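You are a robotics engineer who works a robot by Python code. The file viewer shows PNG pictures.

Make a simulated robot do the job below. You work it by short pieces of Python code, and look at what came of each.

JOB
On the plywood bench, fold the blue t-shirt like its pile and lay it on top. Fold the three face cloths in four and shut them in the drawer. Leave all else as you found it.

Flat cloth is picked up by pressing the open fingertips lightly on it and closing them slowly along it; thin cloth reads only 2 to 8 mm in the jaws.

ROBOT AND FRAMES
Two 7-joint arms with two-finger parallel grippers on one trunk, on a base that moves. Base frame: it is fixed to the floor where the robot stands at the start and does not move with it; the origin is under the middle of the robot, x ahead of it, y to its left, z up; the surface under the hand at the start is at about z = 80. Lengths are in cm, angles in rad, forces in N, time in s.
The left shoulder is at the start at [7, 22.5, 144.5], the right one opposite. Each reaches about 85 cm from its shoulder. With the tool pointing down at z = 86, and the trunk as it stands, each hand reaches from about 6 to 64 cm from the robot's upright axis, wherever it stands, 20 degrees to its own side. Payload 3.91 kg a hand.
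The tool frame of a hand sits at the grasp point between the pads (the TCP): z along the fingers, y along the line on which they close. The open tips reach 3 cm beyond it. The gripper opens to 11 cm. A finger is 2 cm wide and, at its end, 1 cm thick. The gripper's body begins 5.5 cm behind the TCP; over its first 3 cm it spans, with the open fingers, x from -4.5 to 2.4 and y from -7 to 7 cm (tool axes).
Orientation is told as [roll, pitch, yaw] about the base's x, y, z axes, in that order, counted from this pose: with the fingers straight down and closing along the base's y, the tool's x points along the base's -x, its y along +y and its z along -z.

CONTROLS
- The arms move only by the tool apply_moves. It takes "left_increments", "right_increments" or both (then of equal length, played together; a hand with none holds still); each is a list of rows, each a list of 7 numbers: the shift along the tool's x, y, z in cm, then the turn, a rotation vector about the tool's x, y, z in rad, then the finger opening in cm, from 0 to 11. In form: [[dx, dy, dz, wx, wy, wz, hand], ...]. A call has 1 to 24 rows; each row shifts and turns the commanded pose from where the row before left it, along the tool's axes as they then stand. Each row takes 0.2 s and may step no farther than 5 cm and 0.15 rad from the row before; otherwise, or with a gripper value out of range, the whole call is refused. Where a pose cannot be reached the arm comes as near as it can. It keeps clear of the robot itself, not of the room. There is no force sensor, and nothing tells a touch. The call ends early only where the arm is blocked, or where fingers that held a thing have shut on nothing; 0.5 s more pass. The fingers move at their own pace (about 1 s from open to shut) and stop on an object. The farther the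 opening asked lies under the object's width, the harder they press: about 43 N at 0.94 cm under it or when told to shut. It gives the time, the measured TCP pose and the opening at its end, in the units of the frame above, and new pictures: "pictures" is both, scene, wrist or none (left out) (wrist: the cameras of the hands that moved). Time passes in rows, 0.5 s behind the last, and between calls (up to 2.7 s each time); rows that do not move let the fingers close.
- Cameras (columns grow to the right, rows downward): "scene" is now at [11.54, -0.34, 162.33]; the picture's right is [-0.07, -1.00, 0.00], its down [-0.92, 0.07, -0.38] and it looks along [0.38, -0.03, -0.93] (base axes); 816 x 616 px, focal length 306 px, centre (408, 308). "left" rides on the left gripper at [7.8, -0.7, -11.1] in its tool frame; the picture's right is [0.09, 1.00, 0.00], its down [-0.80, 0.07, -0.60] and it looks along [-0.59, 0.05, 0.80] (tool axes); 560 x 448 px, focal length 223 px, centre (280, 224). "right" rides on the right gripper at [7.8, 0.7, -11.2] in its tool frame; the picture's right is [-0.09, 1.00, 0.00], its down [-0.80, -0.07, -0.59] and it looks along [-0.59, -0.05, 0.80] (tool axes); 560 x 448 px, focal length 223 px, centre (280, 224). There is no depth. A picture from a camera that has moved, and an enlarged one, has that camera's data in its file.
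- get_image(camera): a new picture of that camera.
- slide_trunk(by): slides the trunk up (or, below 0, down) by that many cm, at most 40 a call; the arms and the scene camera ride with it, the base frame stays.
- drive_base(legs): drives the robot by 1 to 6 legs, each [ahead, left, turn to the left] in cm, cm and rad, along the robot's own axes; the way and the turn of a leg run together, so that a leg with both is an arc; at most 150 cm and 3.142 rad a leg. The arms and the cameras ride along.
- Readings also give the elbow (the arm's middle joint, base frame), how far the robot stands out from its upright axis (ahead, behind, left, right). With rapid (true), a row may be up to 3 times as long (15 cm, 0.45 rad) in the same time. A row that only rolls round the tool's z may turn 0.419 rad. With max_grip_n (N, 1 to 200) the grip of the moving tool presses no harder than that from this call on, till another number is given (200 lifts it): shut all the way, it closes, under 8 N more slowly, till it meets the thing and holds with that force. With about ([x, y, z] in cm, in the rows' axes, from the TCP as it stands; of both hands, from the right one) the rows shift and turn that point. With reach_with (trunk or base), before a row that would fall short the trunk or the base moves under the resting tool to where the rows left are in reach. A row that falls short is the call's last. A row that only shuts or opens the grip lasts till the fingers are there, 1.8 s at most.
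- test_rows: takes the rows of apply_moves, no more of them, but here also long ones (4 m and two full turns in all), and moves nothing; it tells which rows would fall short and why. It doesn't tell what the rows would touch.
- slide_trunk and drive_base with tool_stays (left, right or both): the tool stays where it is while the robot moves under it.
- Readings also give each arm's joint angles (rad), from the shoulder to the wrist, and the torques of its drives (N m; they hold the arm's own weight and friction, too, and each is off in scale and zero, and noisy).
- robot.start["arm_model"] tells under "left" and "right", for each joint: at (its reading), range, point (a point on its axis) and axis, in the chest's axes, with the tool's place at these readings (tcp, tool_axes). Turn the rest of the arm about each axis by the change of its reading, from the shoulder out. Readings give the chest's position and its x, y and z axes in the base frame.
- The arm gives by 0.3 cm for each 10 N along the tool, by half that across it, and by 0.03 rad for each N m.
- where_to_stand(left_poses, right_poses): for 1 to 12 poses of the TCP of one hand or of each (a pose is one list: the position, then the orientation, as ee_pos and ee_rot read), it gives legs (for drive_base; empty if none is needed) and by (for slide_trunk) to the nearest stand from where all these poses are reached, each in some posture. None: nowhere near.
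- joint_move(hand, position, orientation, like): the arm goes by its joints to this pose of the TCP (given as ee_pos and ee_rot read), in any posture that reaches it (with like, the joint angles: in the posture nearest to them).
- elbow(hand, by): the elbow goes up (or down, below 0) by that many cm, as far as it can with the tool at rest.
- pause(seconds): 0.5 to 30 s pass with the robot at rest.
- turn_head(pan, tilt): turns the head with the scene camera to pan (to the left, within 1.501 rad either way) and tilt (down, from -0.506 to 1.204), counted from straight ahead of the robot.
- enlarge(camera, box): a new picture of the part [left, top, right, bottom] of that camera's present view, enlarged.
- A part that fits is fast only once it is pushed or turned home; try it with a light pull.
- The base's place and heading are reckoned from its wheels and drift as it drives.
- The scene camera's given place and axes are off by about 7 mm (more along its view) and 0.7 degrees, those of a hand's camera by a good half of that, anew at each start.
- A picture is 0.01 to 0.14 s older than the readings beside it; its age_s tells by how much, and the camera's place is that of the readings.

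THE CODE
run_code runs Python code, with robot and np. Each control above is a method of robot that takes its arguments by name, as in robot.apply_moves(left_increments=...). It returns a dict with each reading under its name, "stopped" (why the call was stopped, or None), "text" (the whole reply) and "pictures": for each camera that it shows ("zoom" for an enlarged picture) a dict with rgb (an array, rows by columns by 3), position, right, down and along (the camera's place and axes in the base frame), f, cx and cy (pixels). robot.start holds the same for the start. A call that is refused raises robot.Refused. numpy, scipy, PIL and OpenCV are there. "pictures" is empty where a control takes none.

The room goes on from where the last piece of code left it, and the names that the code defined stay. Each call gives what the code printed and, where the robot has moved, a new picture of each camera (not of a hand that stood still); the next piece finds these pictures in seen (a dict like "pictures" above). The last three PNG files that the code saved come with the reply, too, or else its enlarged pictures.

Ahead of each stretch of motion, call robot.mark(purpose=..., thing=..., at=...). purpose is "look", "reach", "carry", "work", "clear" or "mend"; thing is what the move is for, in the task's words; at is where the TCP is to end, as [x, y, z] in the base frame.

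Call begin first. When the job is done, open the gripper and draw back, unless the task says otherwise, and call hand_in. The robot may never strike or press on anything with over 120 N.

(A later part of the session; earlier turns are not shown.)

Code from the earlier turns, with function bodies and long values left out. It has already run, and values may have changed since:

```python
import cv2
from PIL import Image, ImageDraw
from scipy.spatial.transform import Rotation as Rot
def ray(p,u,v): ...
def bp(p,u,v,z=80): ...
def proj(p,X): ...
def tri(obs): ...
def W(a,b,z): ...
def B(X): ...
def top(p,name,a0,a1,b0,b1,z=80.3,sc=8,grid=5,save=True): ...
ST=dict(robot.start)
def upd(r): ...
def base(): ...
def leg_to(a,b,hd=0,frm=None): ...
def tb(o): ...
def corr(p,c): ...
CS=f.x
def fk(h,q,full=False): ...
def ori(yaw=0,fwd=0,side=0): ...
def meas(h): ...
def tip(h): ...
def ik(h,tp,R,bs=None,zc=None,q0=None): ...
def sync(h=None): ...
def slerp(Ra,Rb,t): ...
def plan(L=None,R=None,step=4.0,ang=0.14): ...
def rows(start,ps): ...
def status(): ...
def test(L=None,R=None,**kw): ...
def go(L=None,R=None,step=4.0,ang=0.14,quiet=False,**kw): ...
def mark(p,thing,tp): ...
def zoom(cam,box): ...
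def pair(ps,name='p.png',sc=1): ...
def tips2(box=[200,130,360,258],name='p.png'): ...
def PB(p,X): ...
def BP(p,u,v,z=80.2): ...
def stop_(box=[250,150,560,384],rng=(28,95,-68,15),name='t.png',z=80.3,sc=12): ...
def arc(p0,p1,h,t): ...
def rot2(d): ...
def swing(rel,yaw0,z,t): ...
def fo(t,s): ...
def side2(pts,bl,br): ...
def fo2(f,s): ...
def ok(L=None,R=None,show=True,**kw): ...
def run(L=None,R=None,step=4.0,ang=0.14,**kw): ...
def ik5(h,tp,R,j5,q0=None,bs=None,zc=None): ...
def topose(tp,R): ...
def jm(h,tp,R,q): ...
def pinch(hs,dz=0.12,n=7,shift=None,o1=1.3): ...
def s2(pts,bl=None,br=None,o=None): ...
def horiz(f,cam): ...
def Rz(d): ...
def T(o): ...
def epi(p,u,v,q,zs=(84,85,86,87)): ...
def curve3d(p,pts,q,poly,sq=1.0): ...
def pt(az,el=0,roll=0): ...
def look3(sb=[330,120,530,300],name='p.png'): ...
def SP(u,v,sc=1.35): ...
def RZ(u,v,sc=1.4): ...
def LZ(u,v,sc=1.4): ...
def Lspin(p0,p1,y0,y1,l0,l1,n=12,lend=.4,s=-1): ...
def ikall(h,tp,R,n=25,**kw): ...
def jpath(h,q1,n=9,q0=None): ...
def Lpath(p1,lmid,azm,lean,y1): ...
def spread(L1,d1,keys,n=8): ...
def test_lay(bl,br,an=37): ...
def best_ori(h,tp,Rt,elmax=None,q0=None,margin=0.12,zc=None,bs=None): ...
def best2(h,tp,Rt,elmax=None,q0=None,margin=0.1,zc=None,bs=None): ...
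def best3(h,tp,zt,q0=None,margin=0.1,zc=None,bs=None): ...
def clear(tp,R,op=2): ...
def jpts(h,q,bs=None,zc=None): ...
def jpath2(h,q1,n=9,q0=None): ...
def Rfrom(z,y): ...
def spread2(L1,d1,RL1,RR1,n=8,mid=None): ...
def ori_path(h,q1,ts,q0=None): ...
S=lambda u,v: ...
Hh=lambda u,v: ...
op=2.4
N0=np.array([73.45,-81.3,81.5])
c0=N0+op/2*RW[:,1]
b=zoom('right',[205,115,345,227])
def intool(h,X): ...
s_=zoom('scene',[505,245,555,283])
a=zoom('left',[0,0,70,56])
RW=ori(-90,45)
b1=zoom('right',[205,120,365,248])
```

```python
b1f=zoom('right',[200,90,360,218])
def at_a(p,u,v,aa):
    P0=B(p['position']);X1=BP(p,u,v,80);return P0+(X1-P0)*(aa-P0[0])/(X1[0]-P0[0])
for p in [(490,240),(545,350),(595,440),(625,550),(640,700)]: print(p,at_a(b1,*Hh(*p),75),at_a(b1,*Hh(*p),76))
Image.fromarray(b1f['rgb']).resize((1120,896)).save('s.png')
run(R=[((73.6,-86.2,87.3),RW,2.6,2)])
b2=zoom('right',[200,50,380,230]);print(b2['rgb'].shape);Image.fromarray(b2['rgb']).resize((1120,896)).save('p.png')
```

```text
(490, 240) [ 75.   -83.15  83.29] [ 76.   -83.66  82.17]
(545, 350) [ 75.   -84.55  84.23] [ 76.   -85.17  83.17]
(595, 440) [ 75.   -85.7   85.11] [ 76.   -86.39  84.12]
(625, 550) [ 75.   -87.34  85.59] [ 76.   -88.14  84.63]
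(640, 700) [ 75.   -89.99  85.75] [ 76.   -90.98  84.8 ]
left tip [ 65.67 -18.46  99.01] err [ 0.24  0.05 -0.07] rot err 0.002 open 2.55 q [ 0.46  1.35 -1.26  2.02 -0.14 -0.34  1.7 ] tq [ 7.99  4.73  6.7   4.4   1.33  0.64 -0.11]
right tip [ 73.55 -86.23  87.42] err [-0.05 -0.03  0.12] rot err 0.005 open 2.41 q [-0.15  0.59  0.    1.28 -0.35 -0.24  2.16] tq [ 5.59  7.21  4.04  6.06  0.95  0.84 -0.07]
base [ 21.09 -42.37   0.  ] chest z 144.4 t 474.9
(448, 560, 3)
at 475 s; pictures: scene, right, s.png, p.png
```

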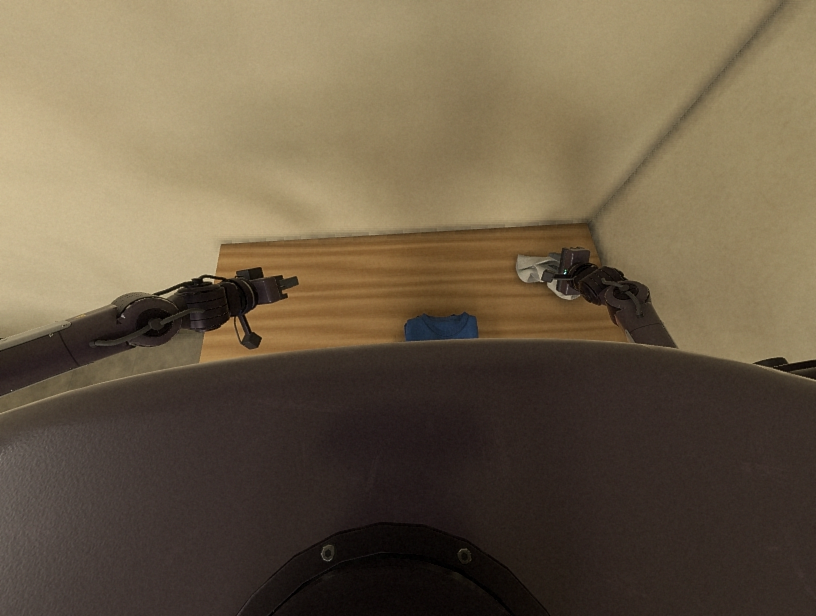

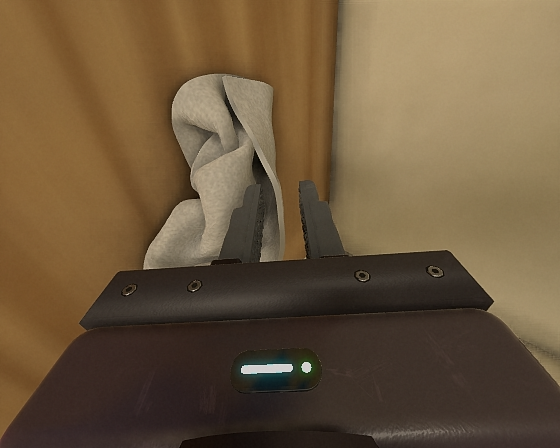

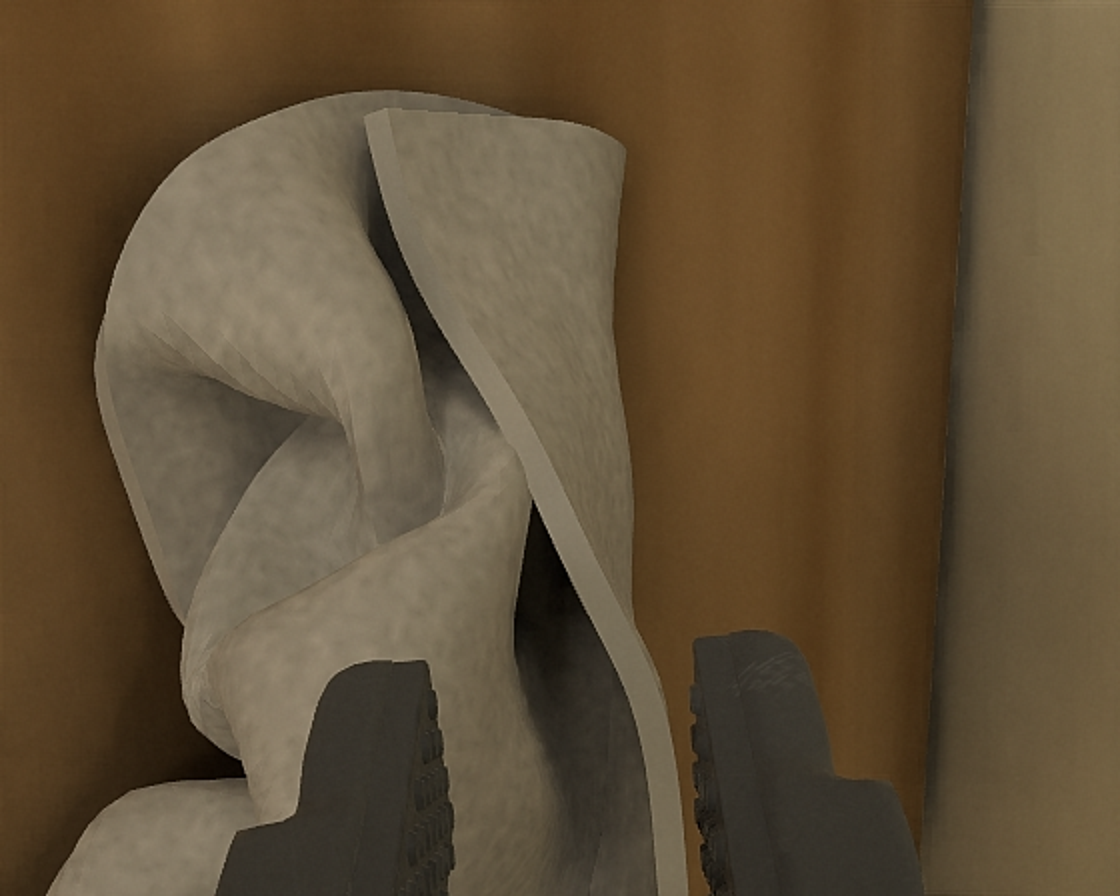

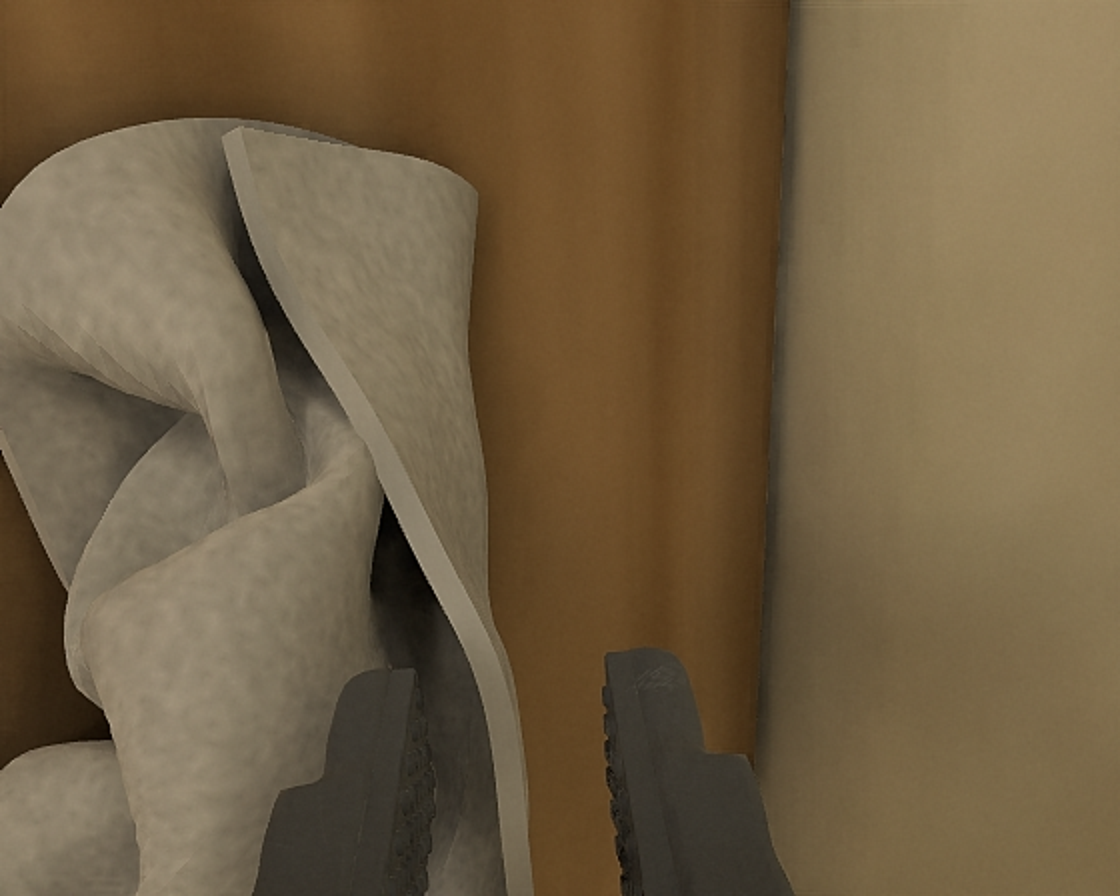

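```python
print('corner');tb([(b1f,*Hh(366,115)),(b2,*Hh(222,137))])
print('fold');tb([(b1f,*Hh(626,150)),(b2,*Hh(477,193))])
print('apex');tb([(b1f,*Hh(510,445)),(b2,*Hh(362,440))])
E1=[(366,115),(380,190),(410,280),(455,360),(505,435),(533,500),(570,570),(605,640),(632,700),(648,790),(656,890)]
print('edge bottom');curve3d(b2,[Hh(*p) for p in [(240,210),(272,290),(320,370),(385,495),(420,565),(455,635),(480,695),(495,780),(506,880)]],b1f,E1,2)
print('roll crest');curve3d(b2,[Hh(*p) for p in [(378,530),(371,590)]],b1f,[(533,500),(522,570),(514,630),(520,700),(540,770)],2)
print('roll near');tb([(b1f,*Hh(232,635)),(b2,*Hh(95,600))])
print('far side');curve3d(b2,[Hh(*p) for p in [(470,340),(487,500),(490,600)]],b1f,[(620,220),(613,320),(628,420),(634,500),(633,600)],2)
```

```text
corner
[ 74.71 -79.01  81.1 ] [0.03 0.03]
fold
[ 79.99 -80.39  80.75] [0. 0.]
apex
[ 74.87 -83.1   83.1 ] [0.03 0.03]
edge bottom
(120.0, 105.0) [ 74.3  -79.9   81.78] 0.00 [384. 201.]
(136.0, 145.0) [ 74.59 -81.    81.78] 0.00 [412. 283.]
(160.0, 185.0) [ 74.87 -82.16  82.26] 0.00 [461. 369.]
(192.5, 247.5) [ 73.93 -83.46  84.7 ] 0.00 [542. 518.]
(210.0, 282.5) [ 73.64 -84.22  85.66] 0.00 [583. 596.]
(227.5, 317.5) [ 73.69 -85.19  86.19] 0.00 [620. 672.]
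(240.0, 347.5) [ 74.28 -86.52  85.9 ] 0.01 [639. 738.]
(247.5, 390.0) [ 74.24 -88.02  86.07] 0.00 [651. 832.]
(253.0, 440.0) [ 71.64 -86.81  88.86] 0.38 [656. 890.]
roll crest
(189.0, 265.0) [ 74.39 -84.29  83.77] 0.00 [525. 550.]
(185.5, 295.0) [ 73.93 -85.1   83.94] 0.00 [516. 618.]
roll near
[ 69.87 -83.99  83.15] [0. 0.]
far side
(235.0, 170.0) [ 79.27 -82.69  80.96] 0.01 [613. 316.]
(243.5, 250.0) [ 77.79 -85.    82.64] 0.00 [634. 504.]
(245.0, 300.0) [ 78.63 -87.37  81.58] 0.14 [633. 600.]
at 475 s; pictures: none, as the robot has not moved
```

```python
op=2.4;cy=op/2*RW[:,1]
N=[(74.2,-86.5,84.7),(75.1,-86.5,83.9),(76.2,-86.0,83.9),(76.6,-84.5,83.6),(76.9,-82.8,83.3)]
mark('reach','white face cloth',np.array([77,-80.8,83])+cy)
run(R=[(np.array(n)+cy,RW,op,2) for n in N])
b=zoom('right',[205,105,345,245]);Image.fromarray(b['rgb']).resize((1120,896)).save('p.png')
```

```text
left tip [ 65.77 -18.44  98.97] err [ 0.34  0.07 -0.11] rot err 0.003 open 2.55 q [ 0.46  1.35 -1.26  2.02 -0.14 -0.34  1.7 ] tq [ 7.51  5.21  6.93  4.79  1.45  0.58 -0.11]
right tip [ 77.81 -82.87  84.15] err [ 0.06 -0.07  0.  ] rot err 0.006 open 2.41 q [ 0.04  0.5  -0.13  1.07 -0.28 -0.22  2.08] tq [ 6.81  5.95  3.22  6.29  0.78  1.15 -0.1 ]
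base [ 21.08 -42.36   0.  ] chest z 144.34 t 477.4
at 478 s; pictures: scene, right, p.png
```

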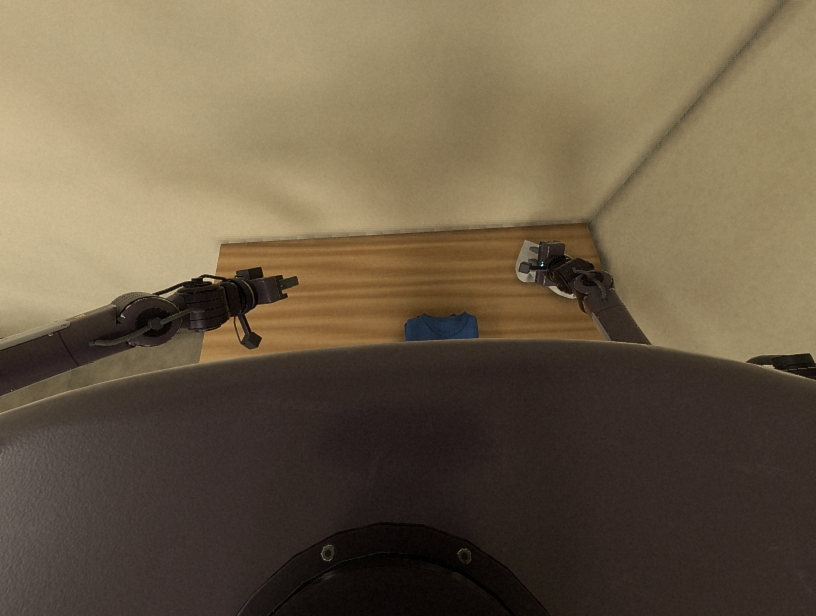

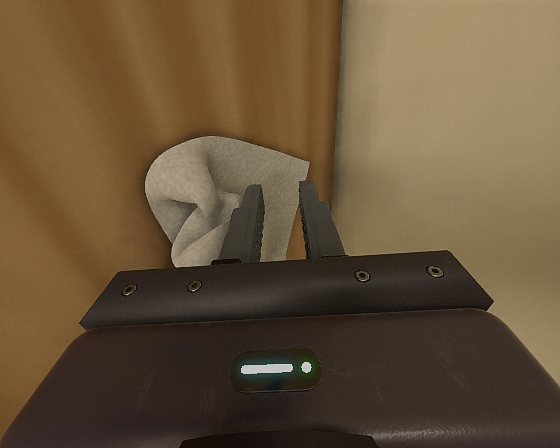

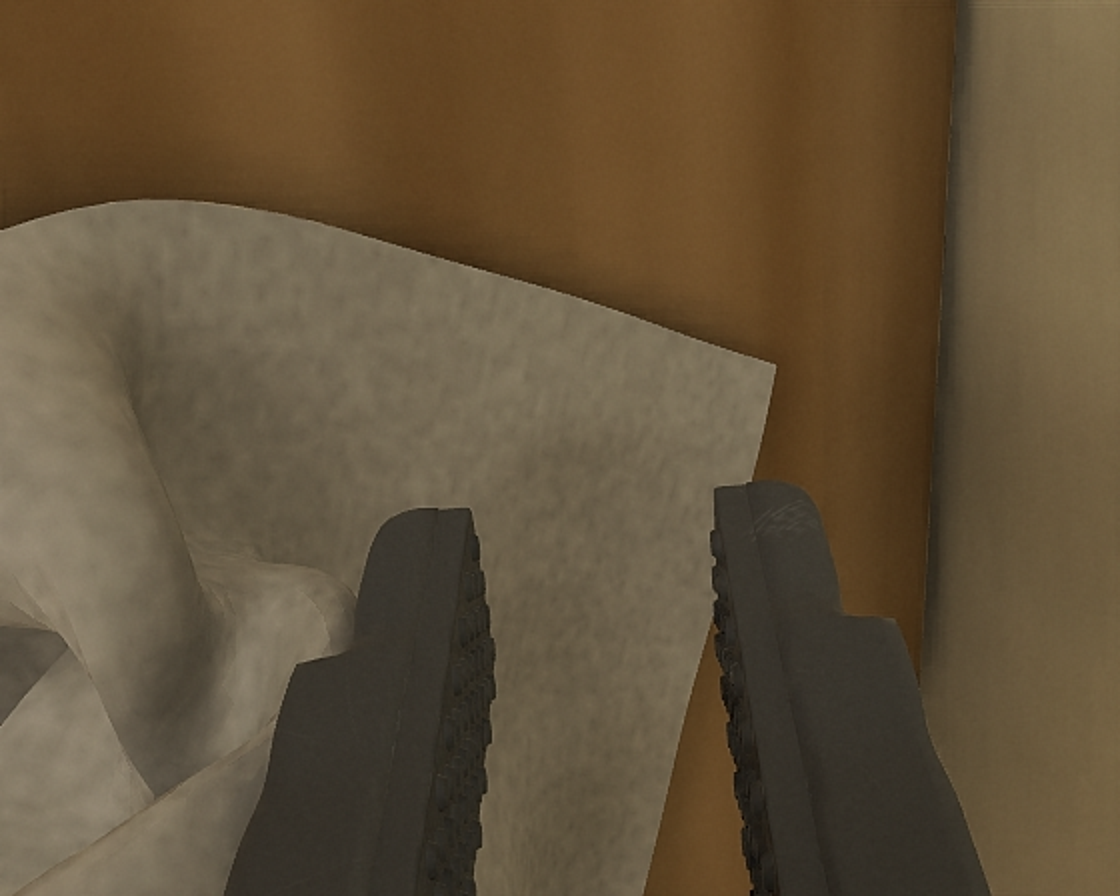

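```python
for p in [(776,365),(600,305),(400,245),(160,200),(752,480),(712,630),(650,870)]: print(p,BP(b,*Hh(*p),80.4),BP(b,*Hh(*p),81))
a=zoom('left',[0,10,100,90]);s_=zoom('scene',[500,225,580,285]);pair([a,cv2.resize(s_['rgb'],(594,448))],'p.png',1.35)
sc_=corr(robot.get_image(camera='scene')['pictures']['scene'],CS);print('wall',[BP(sc_,*p,80) for p in [(500,228),(560,224)]])
r=robot.get_image(camera='right')['pictures']['right'];print('wall',[BP(r,*p,80) for p in [(342,20),(338,120)]])
```

```text
(776, 365) [ 85.52 -83.68  80.4 ] [ 84.8  -83.32  81.  ]
(600, 305) [ 81.77 -81.58  80.4 ] [ 81.2  -81.31  81.  ]
(400, 245) [ 78.58 -79.91  80.4 ] [ 78.15 -79.71  81.  ]
(160, 200) [ 75.67 -78.67  80.4 ] [ 75.36 -78.52  81.  ]
(752, 480) [ 84.87 -85.43  80.4 ] [ 84.17 -84.99  81.  ]
(712, 630) [ 83.73 -87.77  80.4 ] [ 83.08 -87.23  81.  ]
(650, 870) [ 81.8  -91.88  80.4 ] [ 81.23 -91.17  81.  ]
wall [array([ 90.67, -76.95,  80.  ]), array([ 90.91, -96.73,  80.  ])]
wall [array([ 90.8 , -72.67,  80.  ]), array([ 91.11, -80.83,  80.  ])]
at 478 s; pictures: p.png
```

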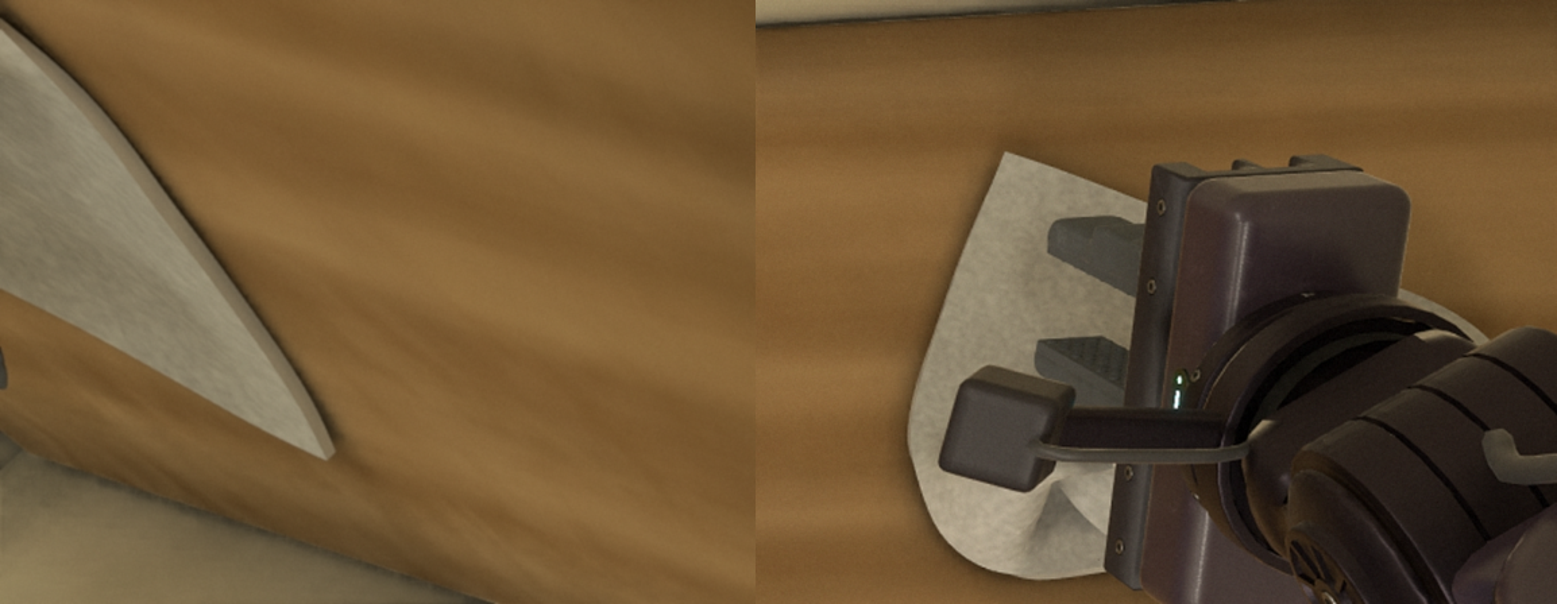

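```python
RQ=Rz(-28)@ori(0,14);Q=np.array([83.42,-84.58,80.45]);dzT=12
way=[((77,-83,89),ori(-70,35),2.8),(Q+[-0.6,0.3,3+dzT],RQ,2.8)]
print(ok(R=way),ok(R=way+[(Q+[0,0,dzT-0.3],RQ,2.8)]),ik('right',Q,RQ,zc=144.3-dzT))
q=None
for w in way: q,e=ik('right',w[0],w[1],q0=q);print(q,e,jpts('right',q)[3])
```

```text
True True (array([ 0.76,  0.55, -0.49,  0.65, -0.89, -0.79,  1.39]), 0.0027814140538374543)
[ 0.06  0.67 -0.19  1.27 -0.49 -0.48  2.02] 0.0005084531486652076 [ 31.8  -83.15 120.74]
[ 0.72  0.59 -0.43  0.8  -1.01 -0.86  1.5 ] 0.0024061883678524014 [ 46.42 -80.84 126.54]
at 478 s; pictures: scene
```

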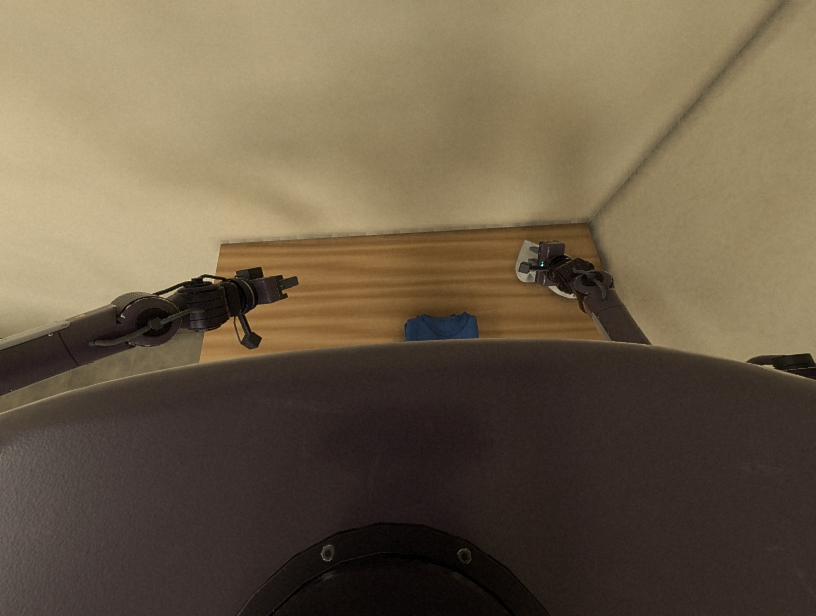

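```python
mark('reach','white face cloth',Q)
r_=upd(robot.slide_trunk(by=-12,tool_stays='right'));sync();print(r_.get('stopped'),'elbow',B(ST['right_elbow']))
run(R=[((80,-83.5,85.5),ori(-62,30),2.8),(Q+[-0.4,0.2,2.5],RQ,2.8)]);print('elbow',B(ST['right_elbow']))
r=robot.get_image(camera='right')['pictures']['right'];top(r,'t2.png',74,92,-94,-74,z=80.4,sc=40,grid=1);
```

```text
None elbow [ 27.47 -82.57 108.  ]
left tip [ 65.71 -18.51  87.01] err [-0.04 -0.   -0.01] rot err 0.000 open 2.55 q [ 0.45  1.35 -1.26  2.02 -0.14 -0.34  1.7 ] tq [ 7.24  4.98  6.84  4.55  1.35  0.63 -0.11]
right tip [ 83.02 -84.45  82.88] err [ 0.   -0.07 -0.07] rot err 0.006 open 2.82 q [ 0.74  0.62 -0.52  0.8  -1.01 -0.79  1.55] tq [12.19  5.09  3.91  5.24  0.66  0.21 -0.05]
base [ 21.08 -42.36   0.  ] chest z 132.36 t 482.5
elbow [ 46.44 -81.39 115.1 ]
at 483 s; pictures: scene, right, left, t2.png
```

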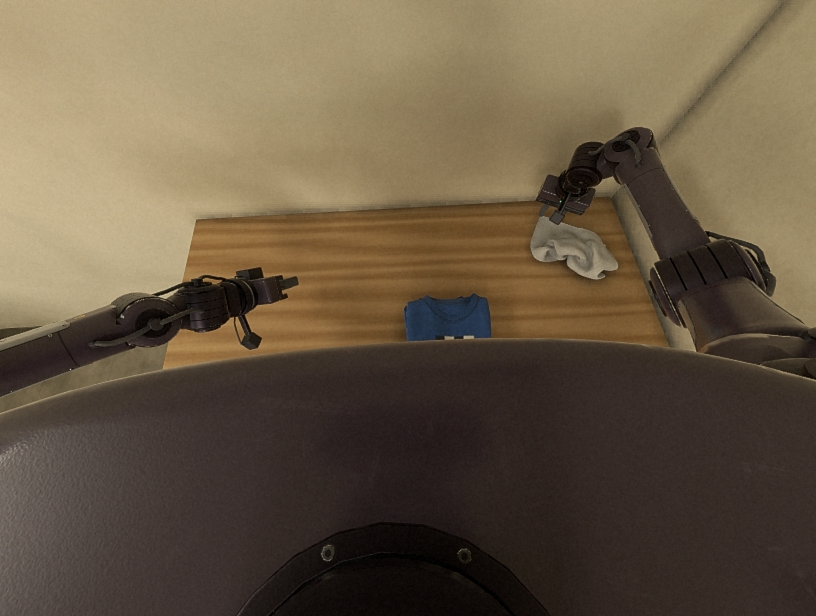

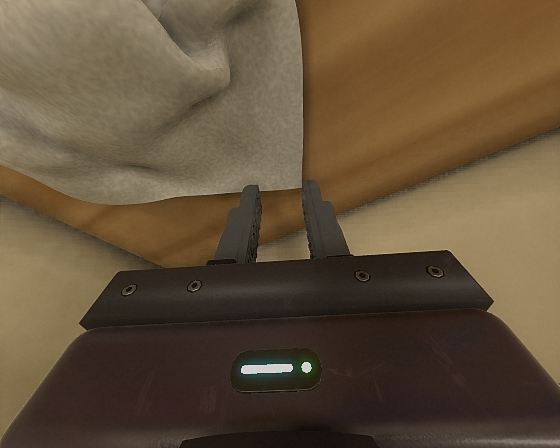

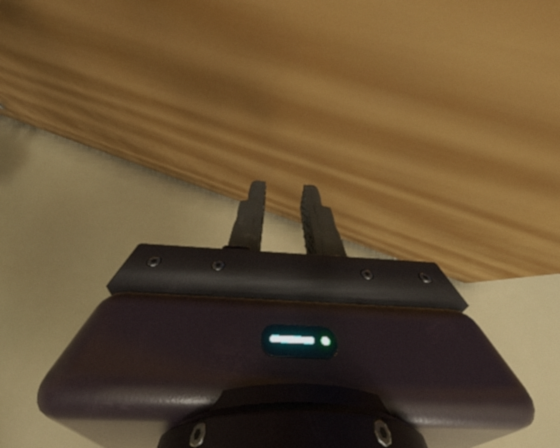

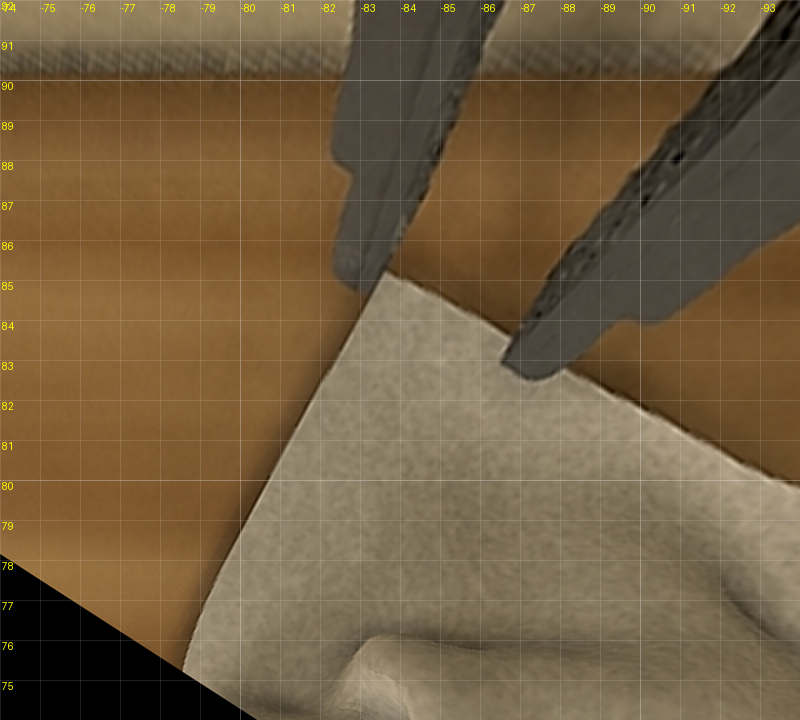

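```python
Q=np.array([83.37,-84.73,80.33])
run(R=[(Q+[0,0,0.8],RQ,2.8,1),(Q,RQ,2.8,2)])
b=zoom('right',[210,130,350,242]);Image.fromarray(b['rgb']).resize((840,672)).save('p.png')
```

```text
left tip [ 65.67 -18.45  87.01] err [-0.08  0.05 -0.01] rot err 0.002 open 2.55 q [ 0.45  1.35 -1.26  2.02 -0.14 -0.34  1.7 ] tq [ 8.23  5.03  6.77  4.42  1.35  0.72 -0.15]
right tip [ 83.47 -84.8   80.58] err [ 0.1  -0.07  0.25] rot err 0.009 open 2.82 q [ 0.76  0.58 -0.55  0.68 -0.91 -0.75  1.46] tq [10.59  3.5   2.31  4.14  0.27  0.35 -0.09]
base [ 21.08 -42.37   0.  ] chest z 132.37 t 483.4
at 483 s; pictures: scene, right, p.png
```

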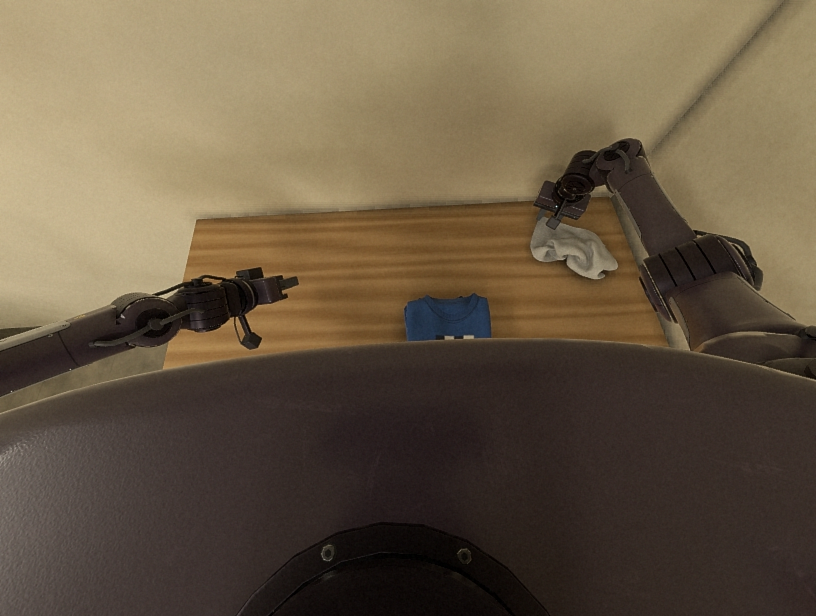

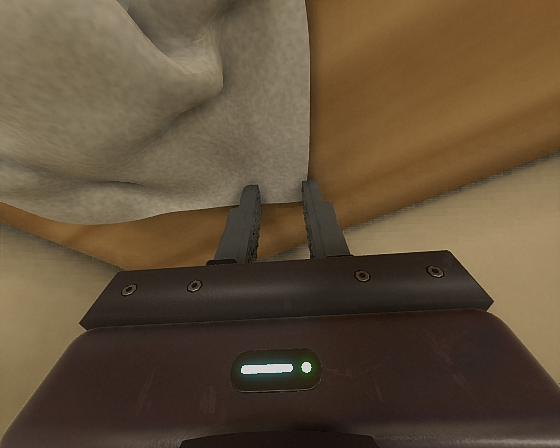

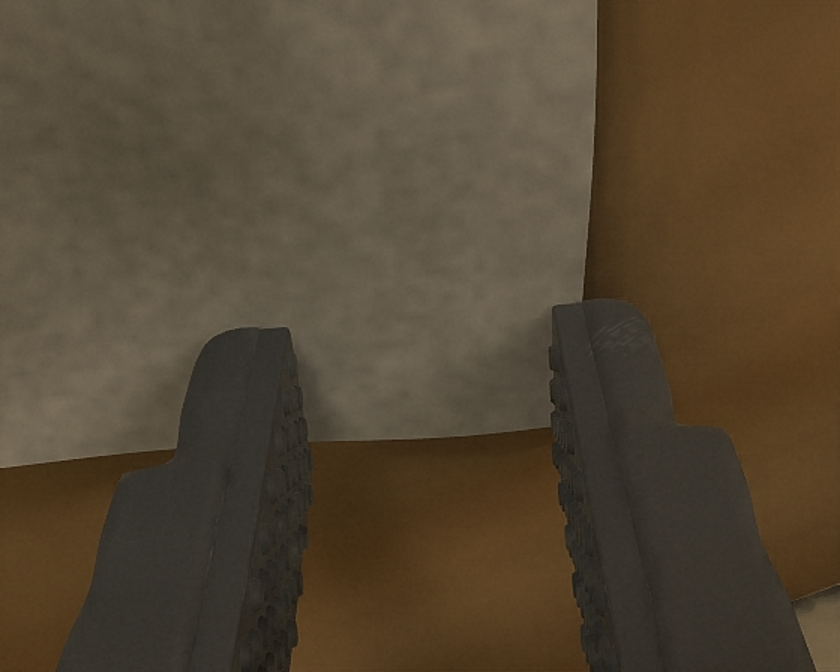

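```python
mark('work','white face cloth',Q)
pinch(['right'],dz=0.14,n=6,o1=1.3)
b=zoom('right',[210,120,350,232]);Image.fromarray(b['rgb']).resize((840,672)).save('p.png')
```

```text
left tip [ 65.73 -18.46  86.98] err [-0.02  0.04 -0.04] rot err 0.002 open 2.55 q [ 0.46  1.35 -1.26  2.02 -0.14 -0.34  1.7 ] tq [ 7.75  5.57  6.26  4.78  1.41  0.58 -0.11]
right tip [ 83.52 -84.76  80.59] err [ 0.15 -0.03  0.12] rot err 0.008 open 0.48 q [ 0.77  0.58 -0.55  0.68 -0.91 -0.74  1.45] tq [10.73  4.63  2.66  4.27  0.49  0.07 -0.06]
base [ 21.08 -42.37   0.  ] chest z 132.36 t 491.2
at 491 s; pictures: scene, right, p.png
```

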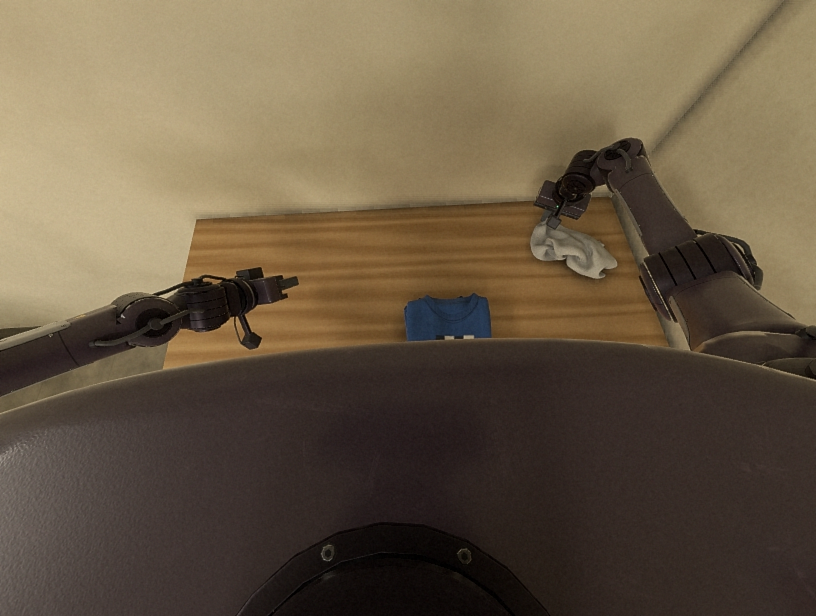

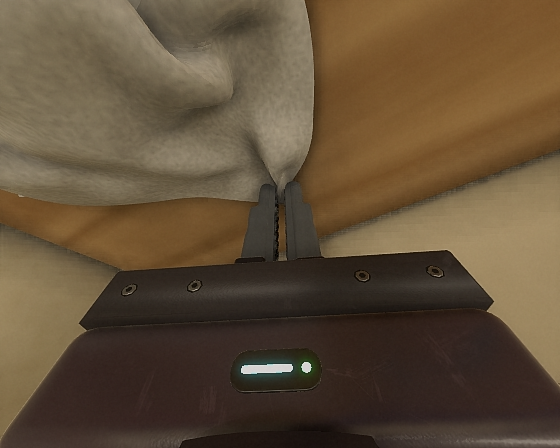

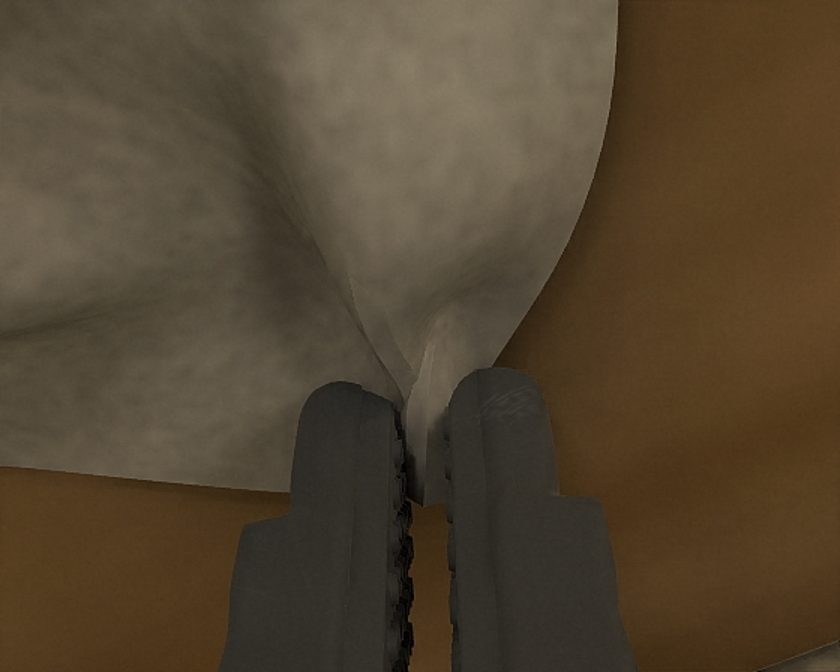

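```python
for fw in (35,42):
    WR=[((81.5,-83,87),ori(-15,20),0),((78,-77,94),ori(25,fw-3),0),((76,-63,101),ori(65,fw,3),0),((75,-45,107.5),ori(88,fw,5),0)]
    good=ok(R=WR,step=3.0);print(fw,good)
    q=None
    for w in WR: q,e=ik('right',w[0],w[1],q0=q);print(q,round(e,2),jpts('right',q)[3])
    if good: break
```

```text
35 True
[ 0.59  0.77 -0.45  1.12 -1.09 -0.64  1.51] 0.0 [ 42.16 -85.09 115.01]
[ 0.39  1.04 -0.5   1.71 -0.95 -0.62  1.18] 0.0 [ 36.11 -90.24 118.24]
[ 0.65  0.87 -0.67  1.97 -1.28 -0.83  0.97] 0.0 [ 41.82 -87.05 117.28]
[ 1.53  0.45 -1.51  1.87 -1.42 -0.61  1.39] 0.0 [ 56.04 -76.18 131.39]
at 491 s; pictures: scene
```

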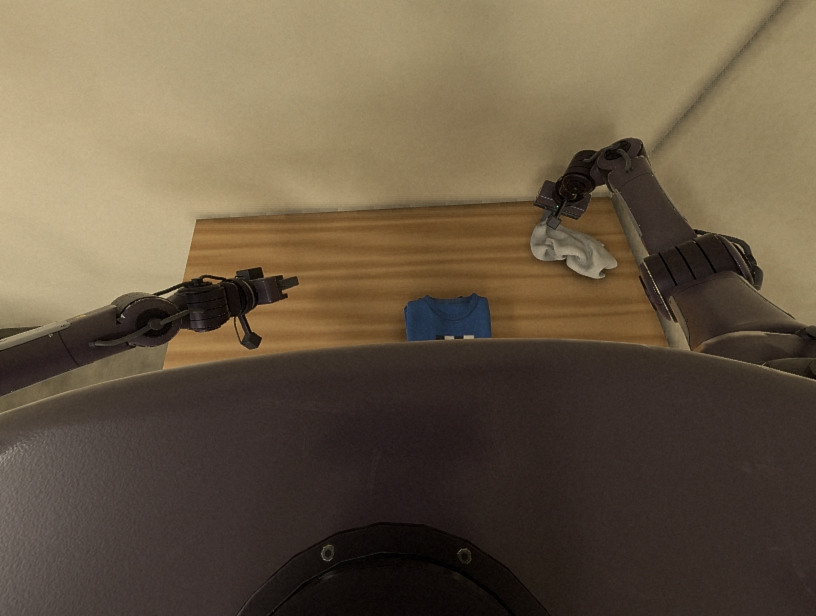

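```python
mark('carry','white face cloth',(75,-45,119.5))
go(R=WR,step=3.0);print('elbow',B(ST['right_elbow']))
if ST['right_opening']<0.2: raise RuntimeError('lost it')
r_=upd(robot.slide_trunk(by=12));sync();status()
s_,l,r=look3([330,170,490,290]);pair([l,r],'p.png',1.4)
```

```text
left tip [ 65.73 -18.5   86.98] err [-0.02  0.01 -0.04] rot err 0.000 open 2.55 q [ 0.46  1.35 -1.25  2.02 -0.14 -0.34  1.7 ] tq [ 8.31  5.15  6.31  4.44  1.44  0.67 -0.06]
right tip [ 75.04 -44.99 107.27] err [ 0.04  0.01 -0.23] rot err 0.007 open 0.44 q [ 1.49  0.45 -1.47  1.88 -1.46 -0.64  1.4 ] tq [11.17  0.22  7.29  0.79  0.56 -0.78 -0.21]
base [ 21.08 -42.37   0.  ] chest z 132.33 t 496.2
elbow [ 56.09 -76.07 130.4 ]
left tip [ 65.8  -18.38  98.84] err [0. 0. 0.] rot err 0.000 open 2.55 q [ 0.47  1.35 -1.28  2.02 -0.14 -0.34  1.7 ] tq [ 7.76  5.63  6.93  5.17  1.26  0.43 -0.09]
right tip [ 75.07 -44.88 119.27] err [0. 0. 0.] rot err 0.000 open 0.44 q [ 1.48  0.45 -1.46  1.88 -1.47 -0.65  1.4 ] tq [11.83  0.38  7.12  1.14  0.38 -0.59 -0.1 ]
base [ 21.08 -42.37   0.  ] chest z 144.41 t 498.3
at 499 s; pictures: scene, right, left, s.png, p.png
```

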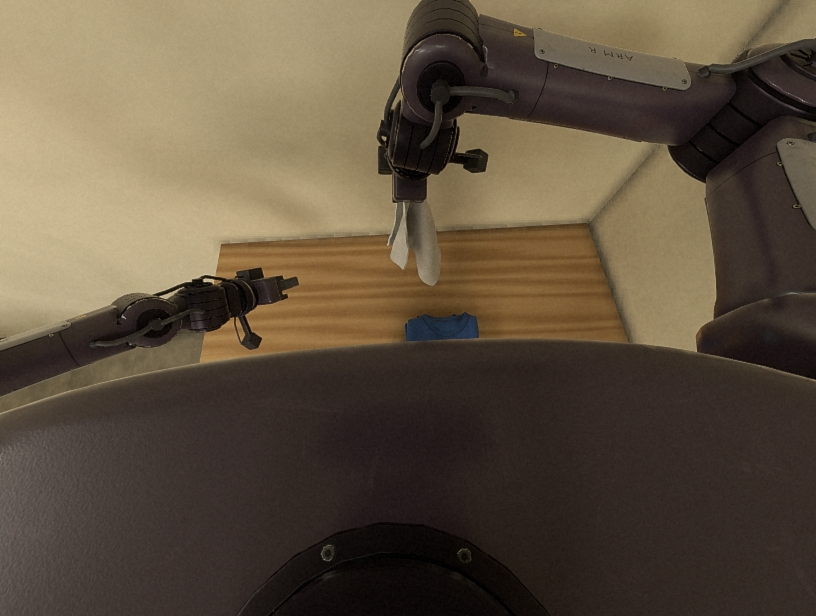

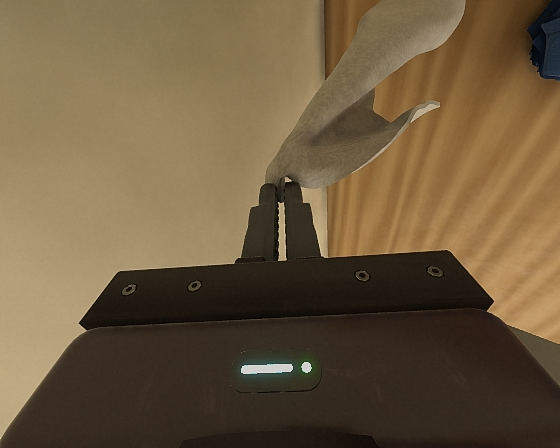

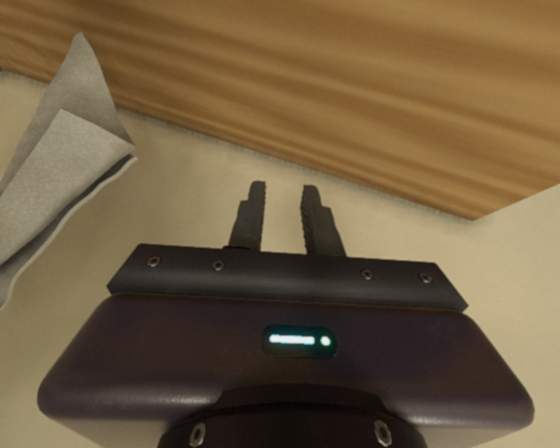

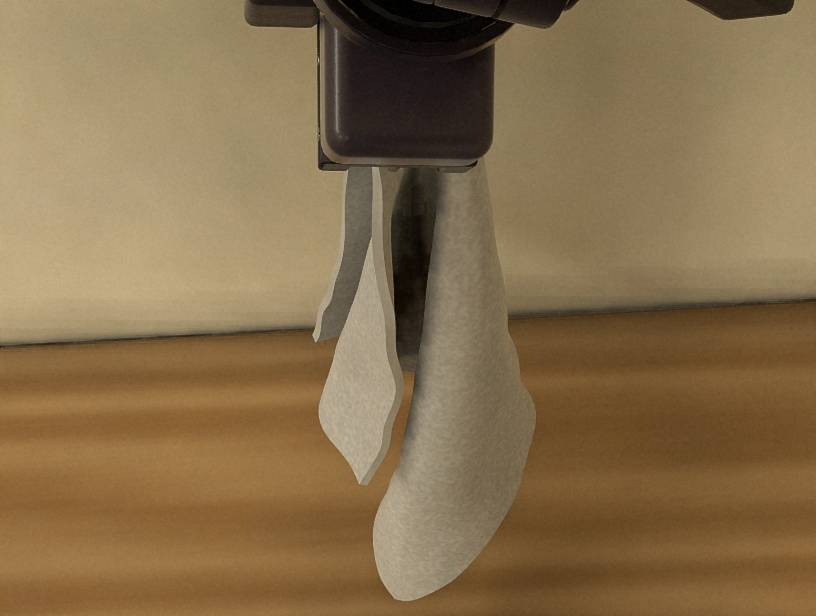

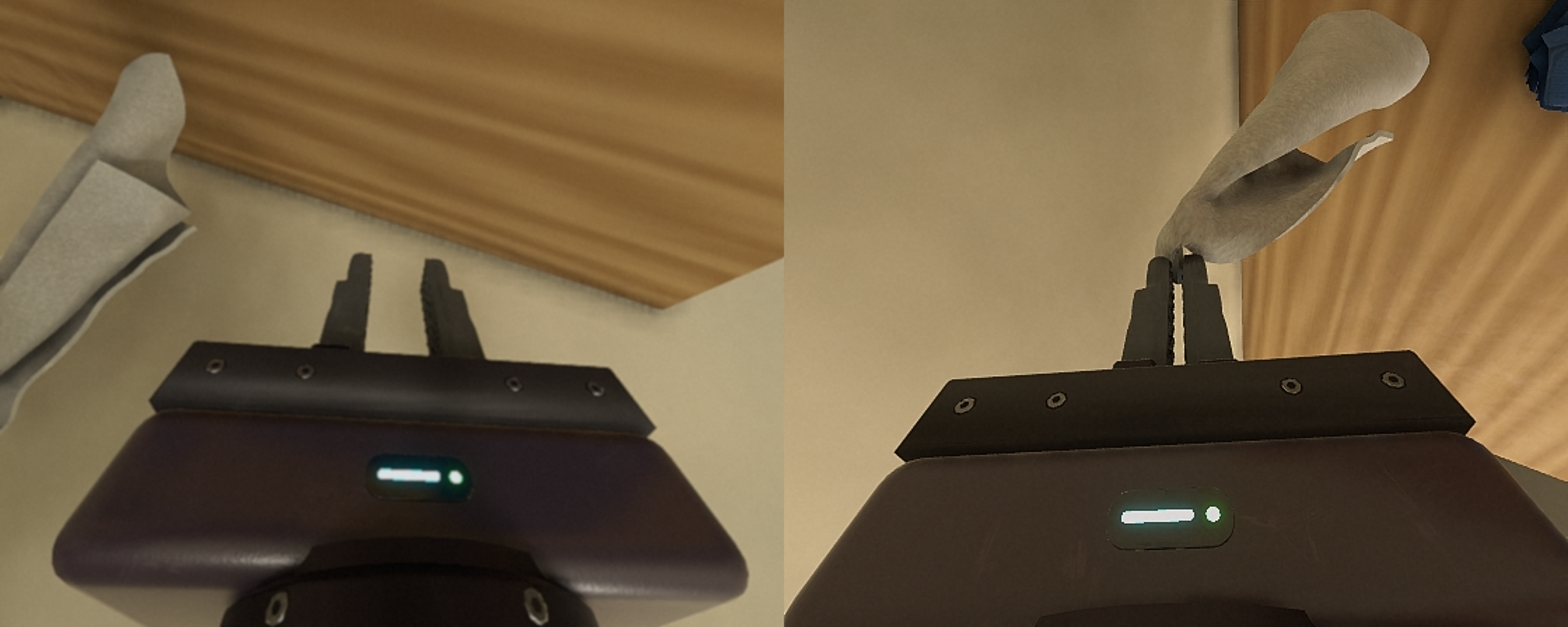

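```python
mark('carry','white face cloth',(51,-16.5,119))
r_=upd(robot.drive_base(legs=[leg_to(-3,-14)]));sync();status();print(r_.get('stopped'),'elbow',B(ST['right_elbow']))
```

```text
left tip [42.42  9.54 98.91] err [0. 0. 0.] rot err 0.000 open 2.55 q [ 0.47  1.34 -1.28  2.02 -0.14 -0.34  1.7 ] tq [ 7.07  5.54  6.09  4.9   1.43  0.61 -0.13]
right tip [ 51.57 -17.08 119.15] err [0. 0. 0.] rot err 0.000 open 0.44 q [ 1.48  0.45 -1.46  1.88 -1.46 -0.65  1.39] tq [11.99 -0.32  6.62  1.18  0.51 -0.84 -0.17]
base [ -2.57 -14.12  -0.  ] chest z 144.41 t 501.4
None elbow [ 32.17 -47.96 142.2 ]
at 502 s; pictures: scene, right, left
```

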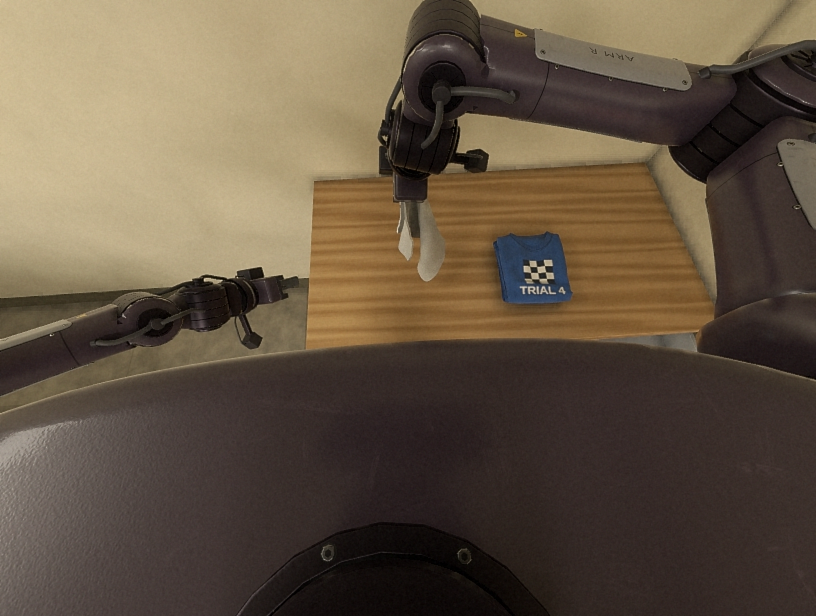

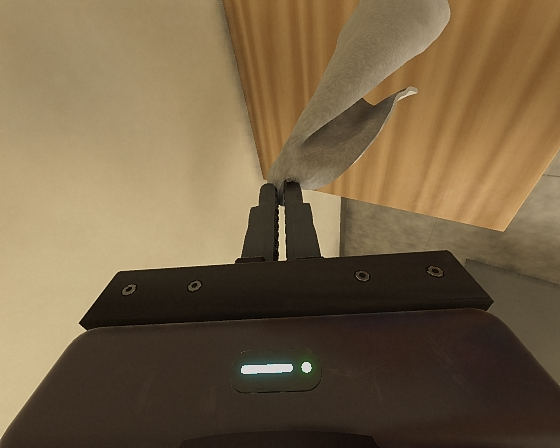

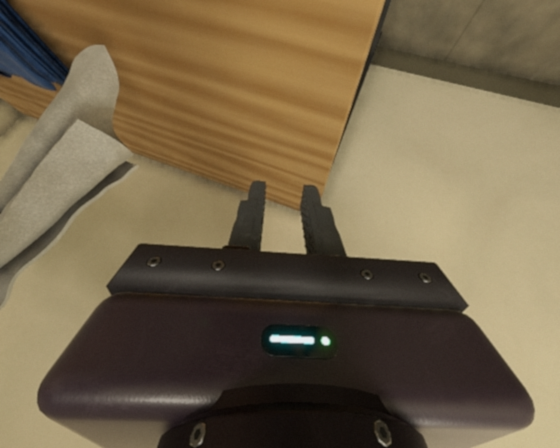

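```python
s_=zoom('scene',[350,190,480,288]);Image.fromarray(s_['rgb']).save('s.png')
a=zoom('left',[0,90,180,330]);b=zoom('right',[250,40,460,208]);pair([a,b],'p.png',1.4)
b_top=zoom('right',[250,140,340,212]);Image.fromarray(b_top['rgb']).resize((840,672)).save('t2.png')
```

```text
at 505 s; pictures: s.png, p.png, t2.png
```

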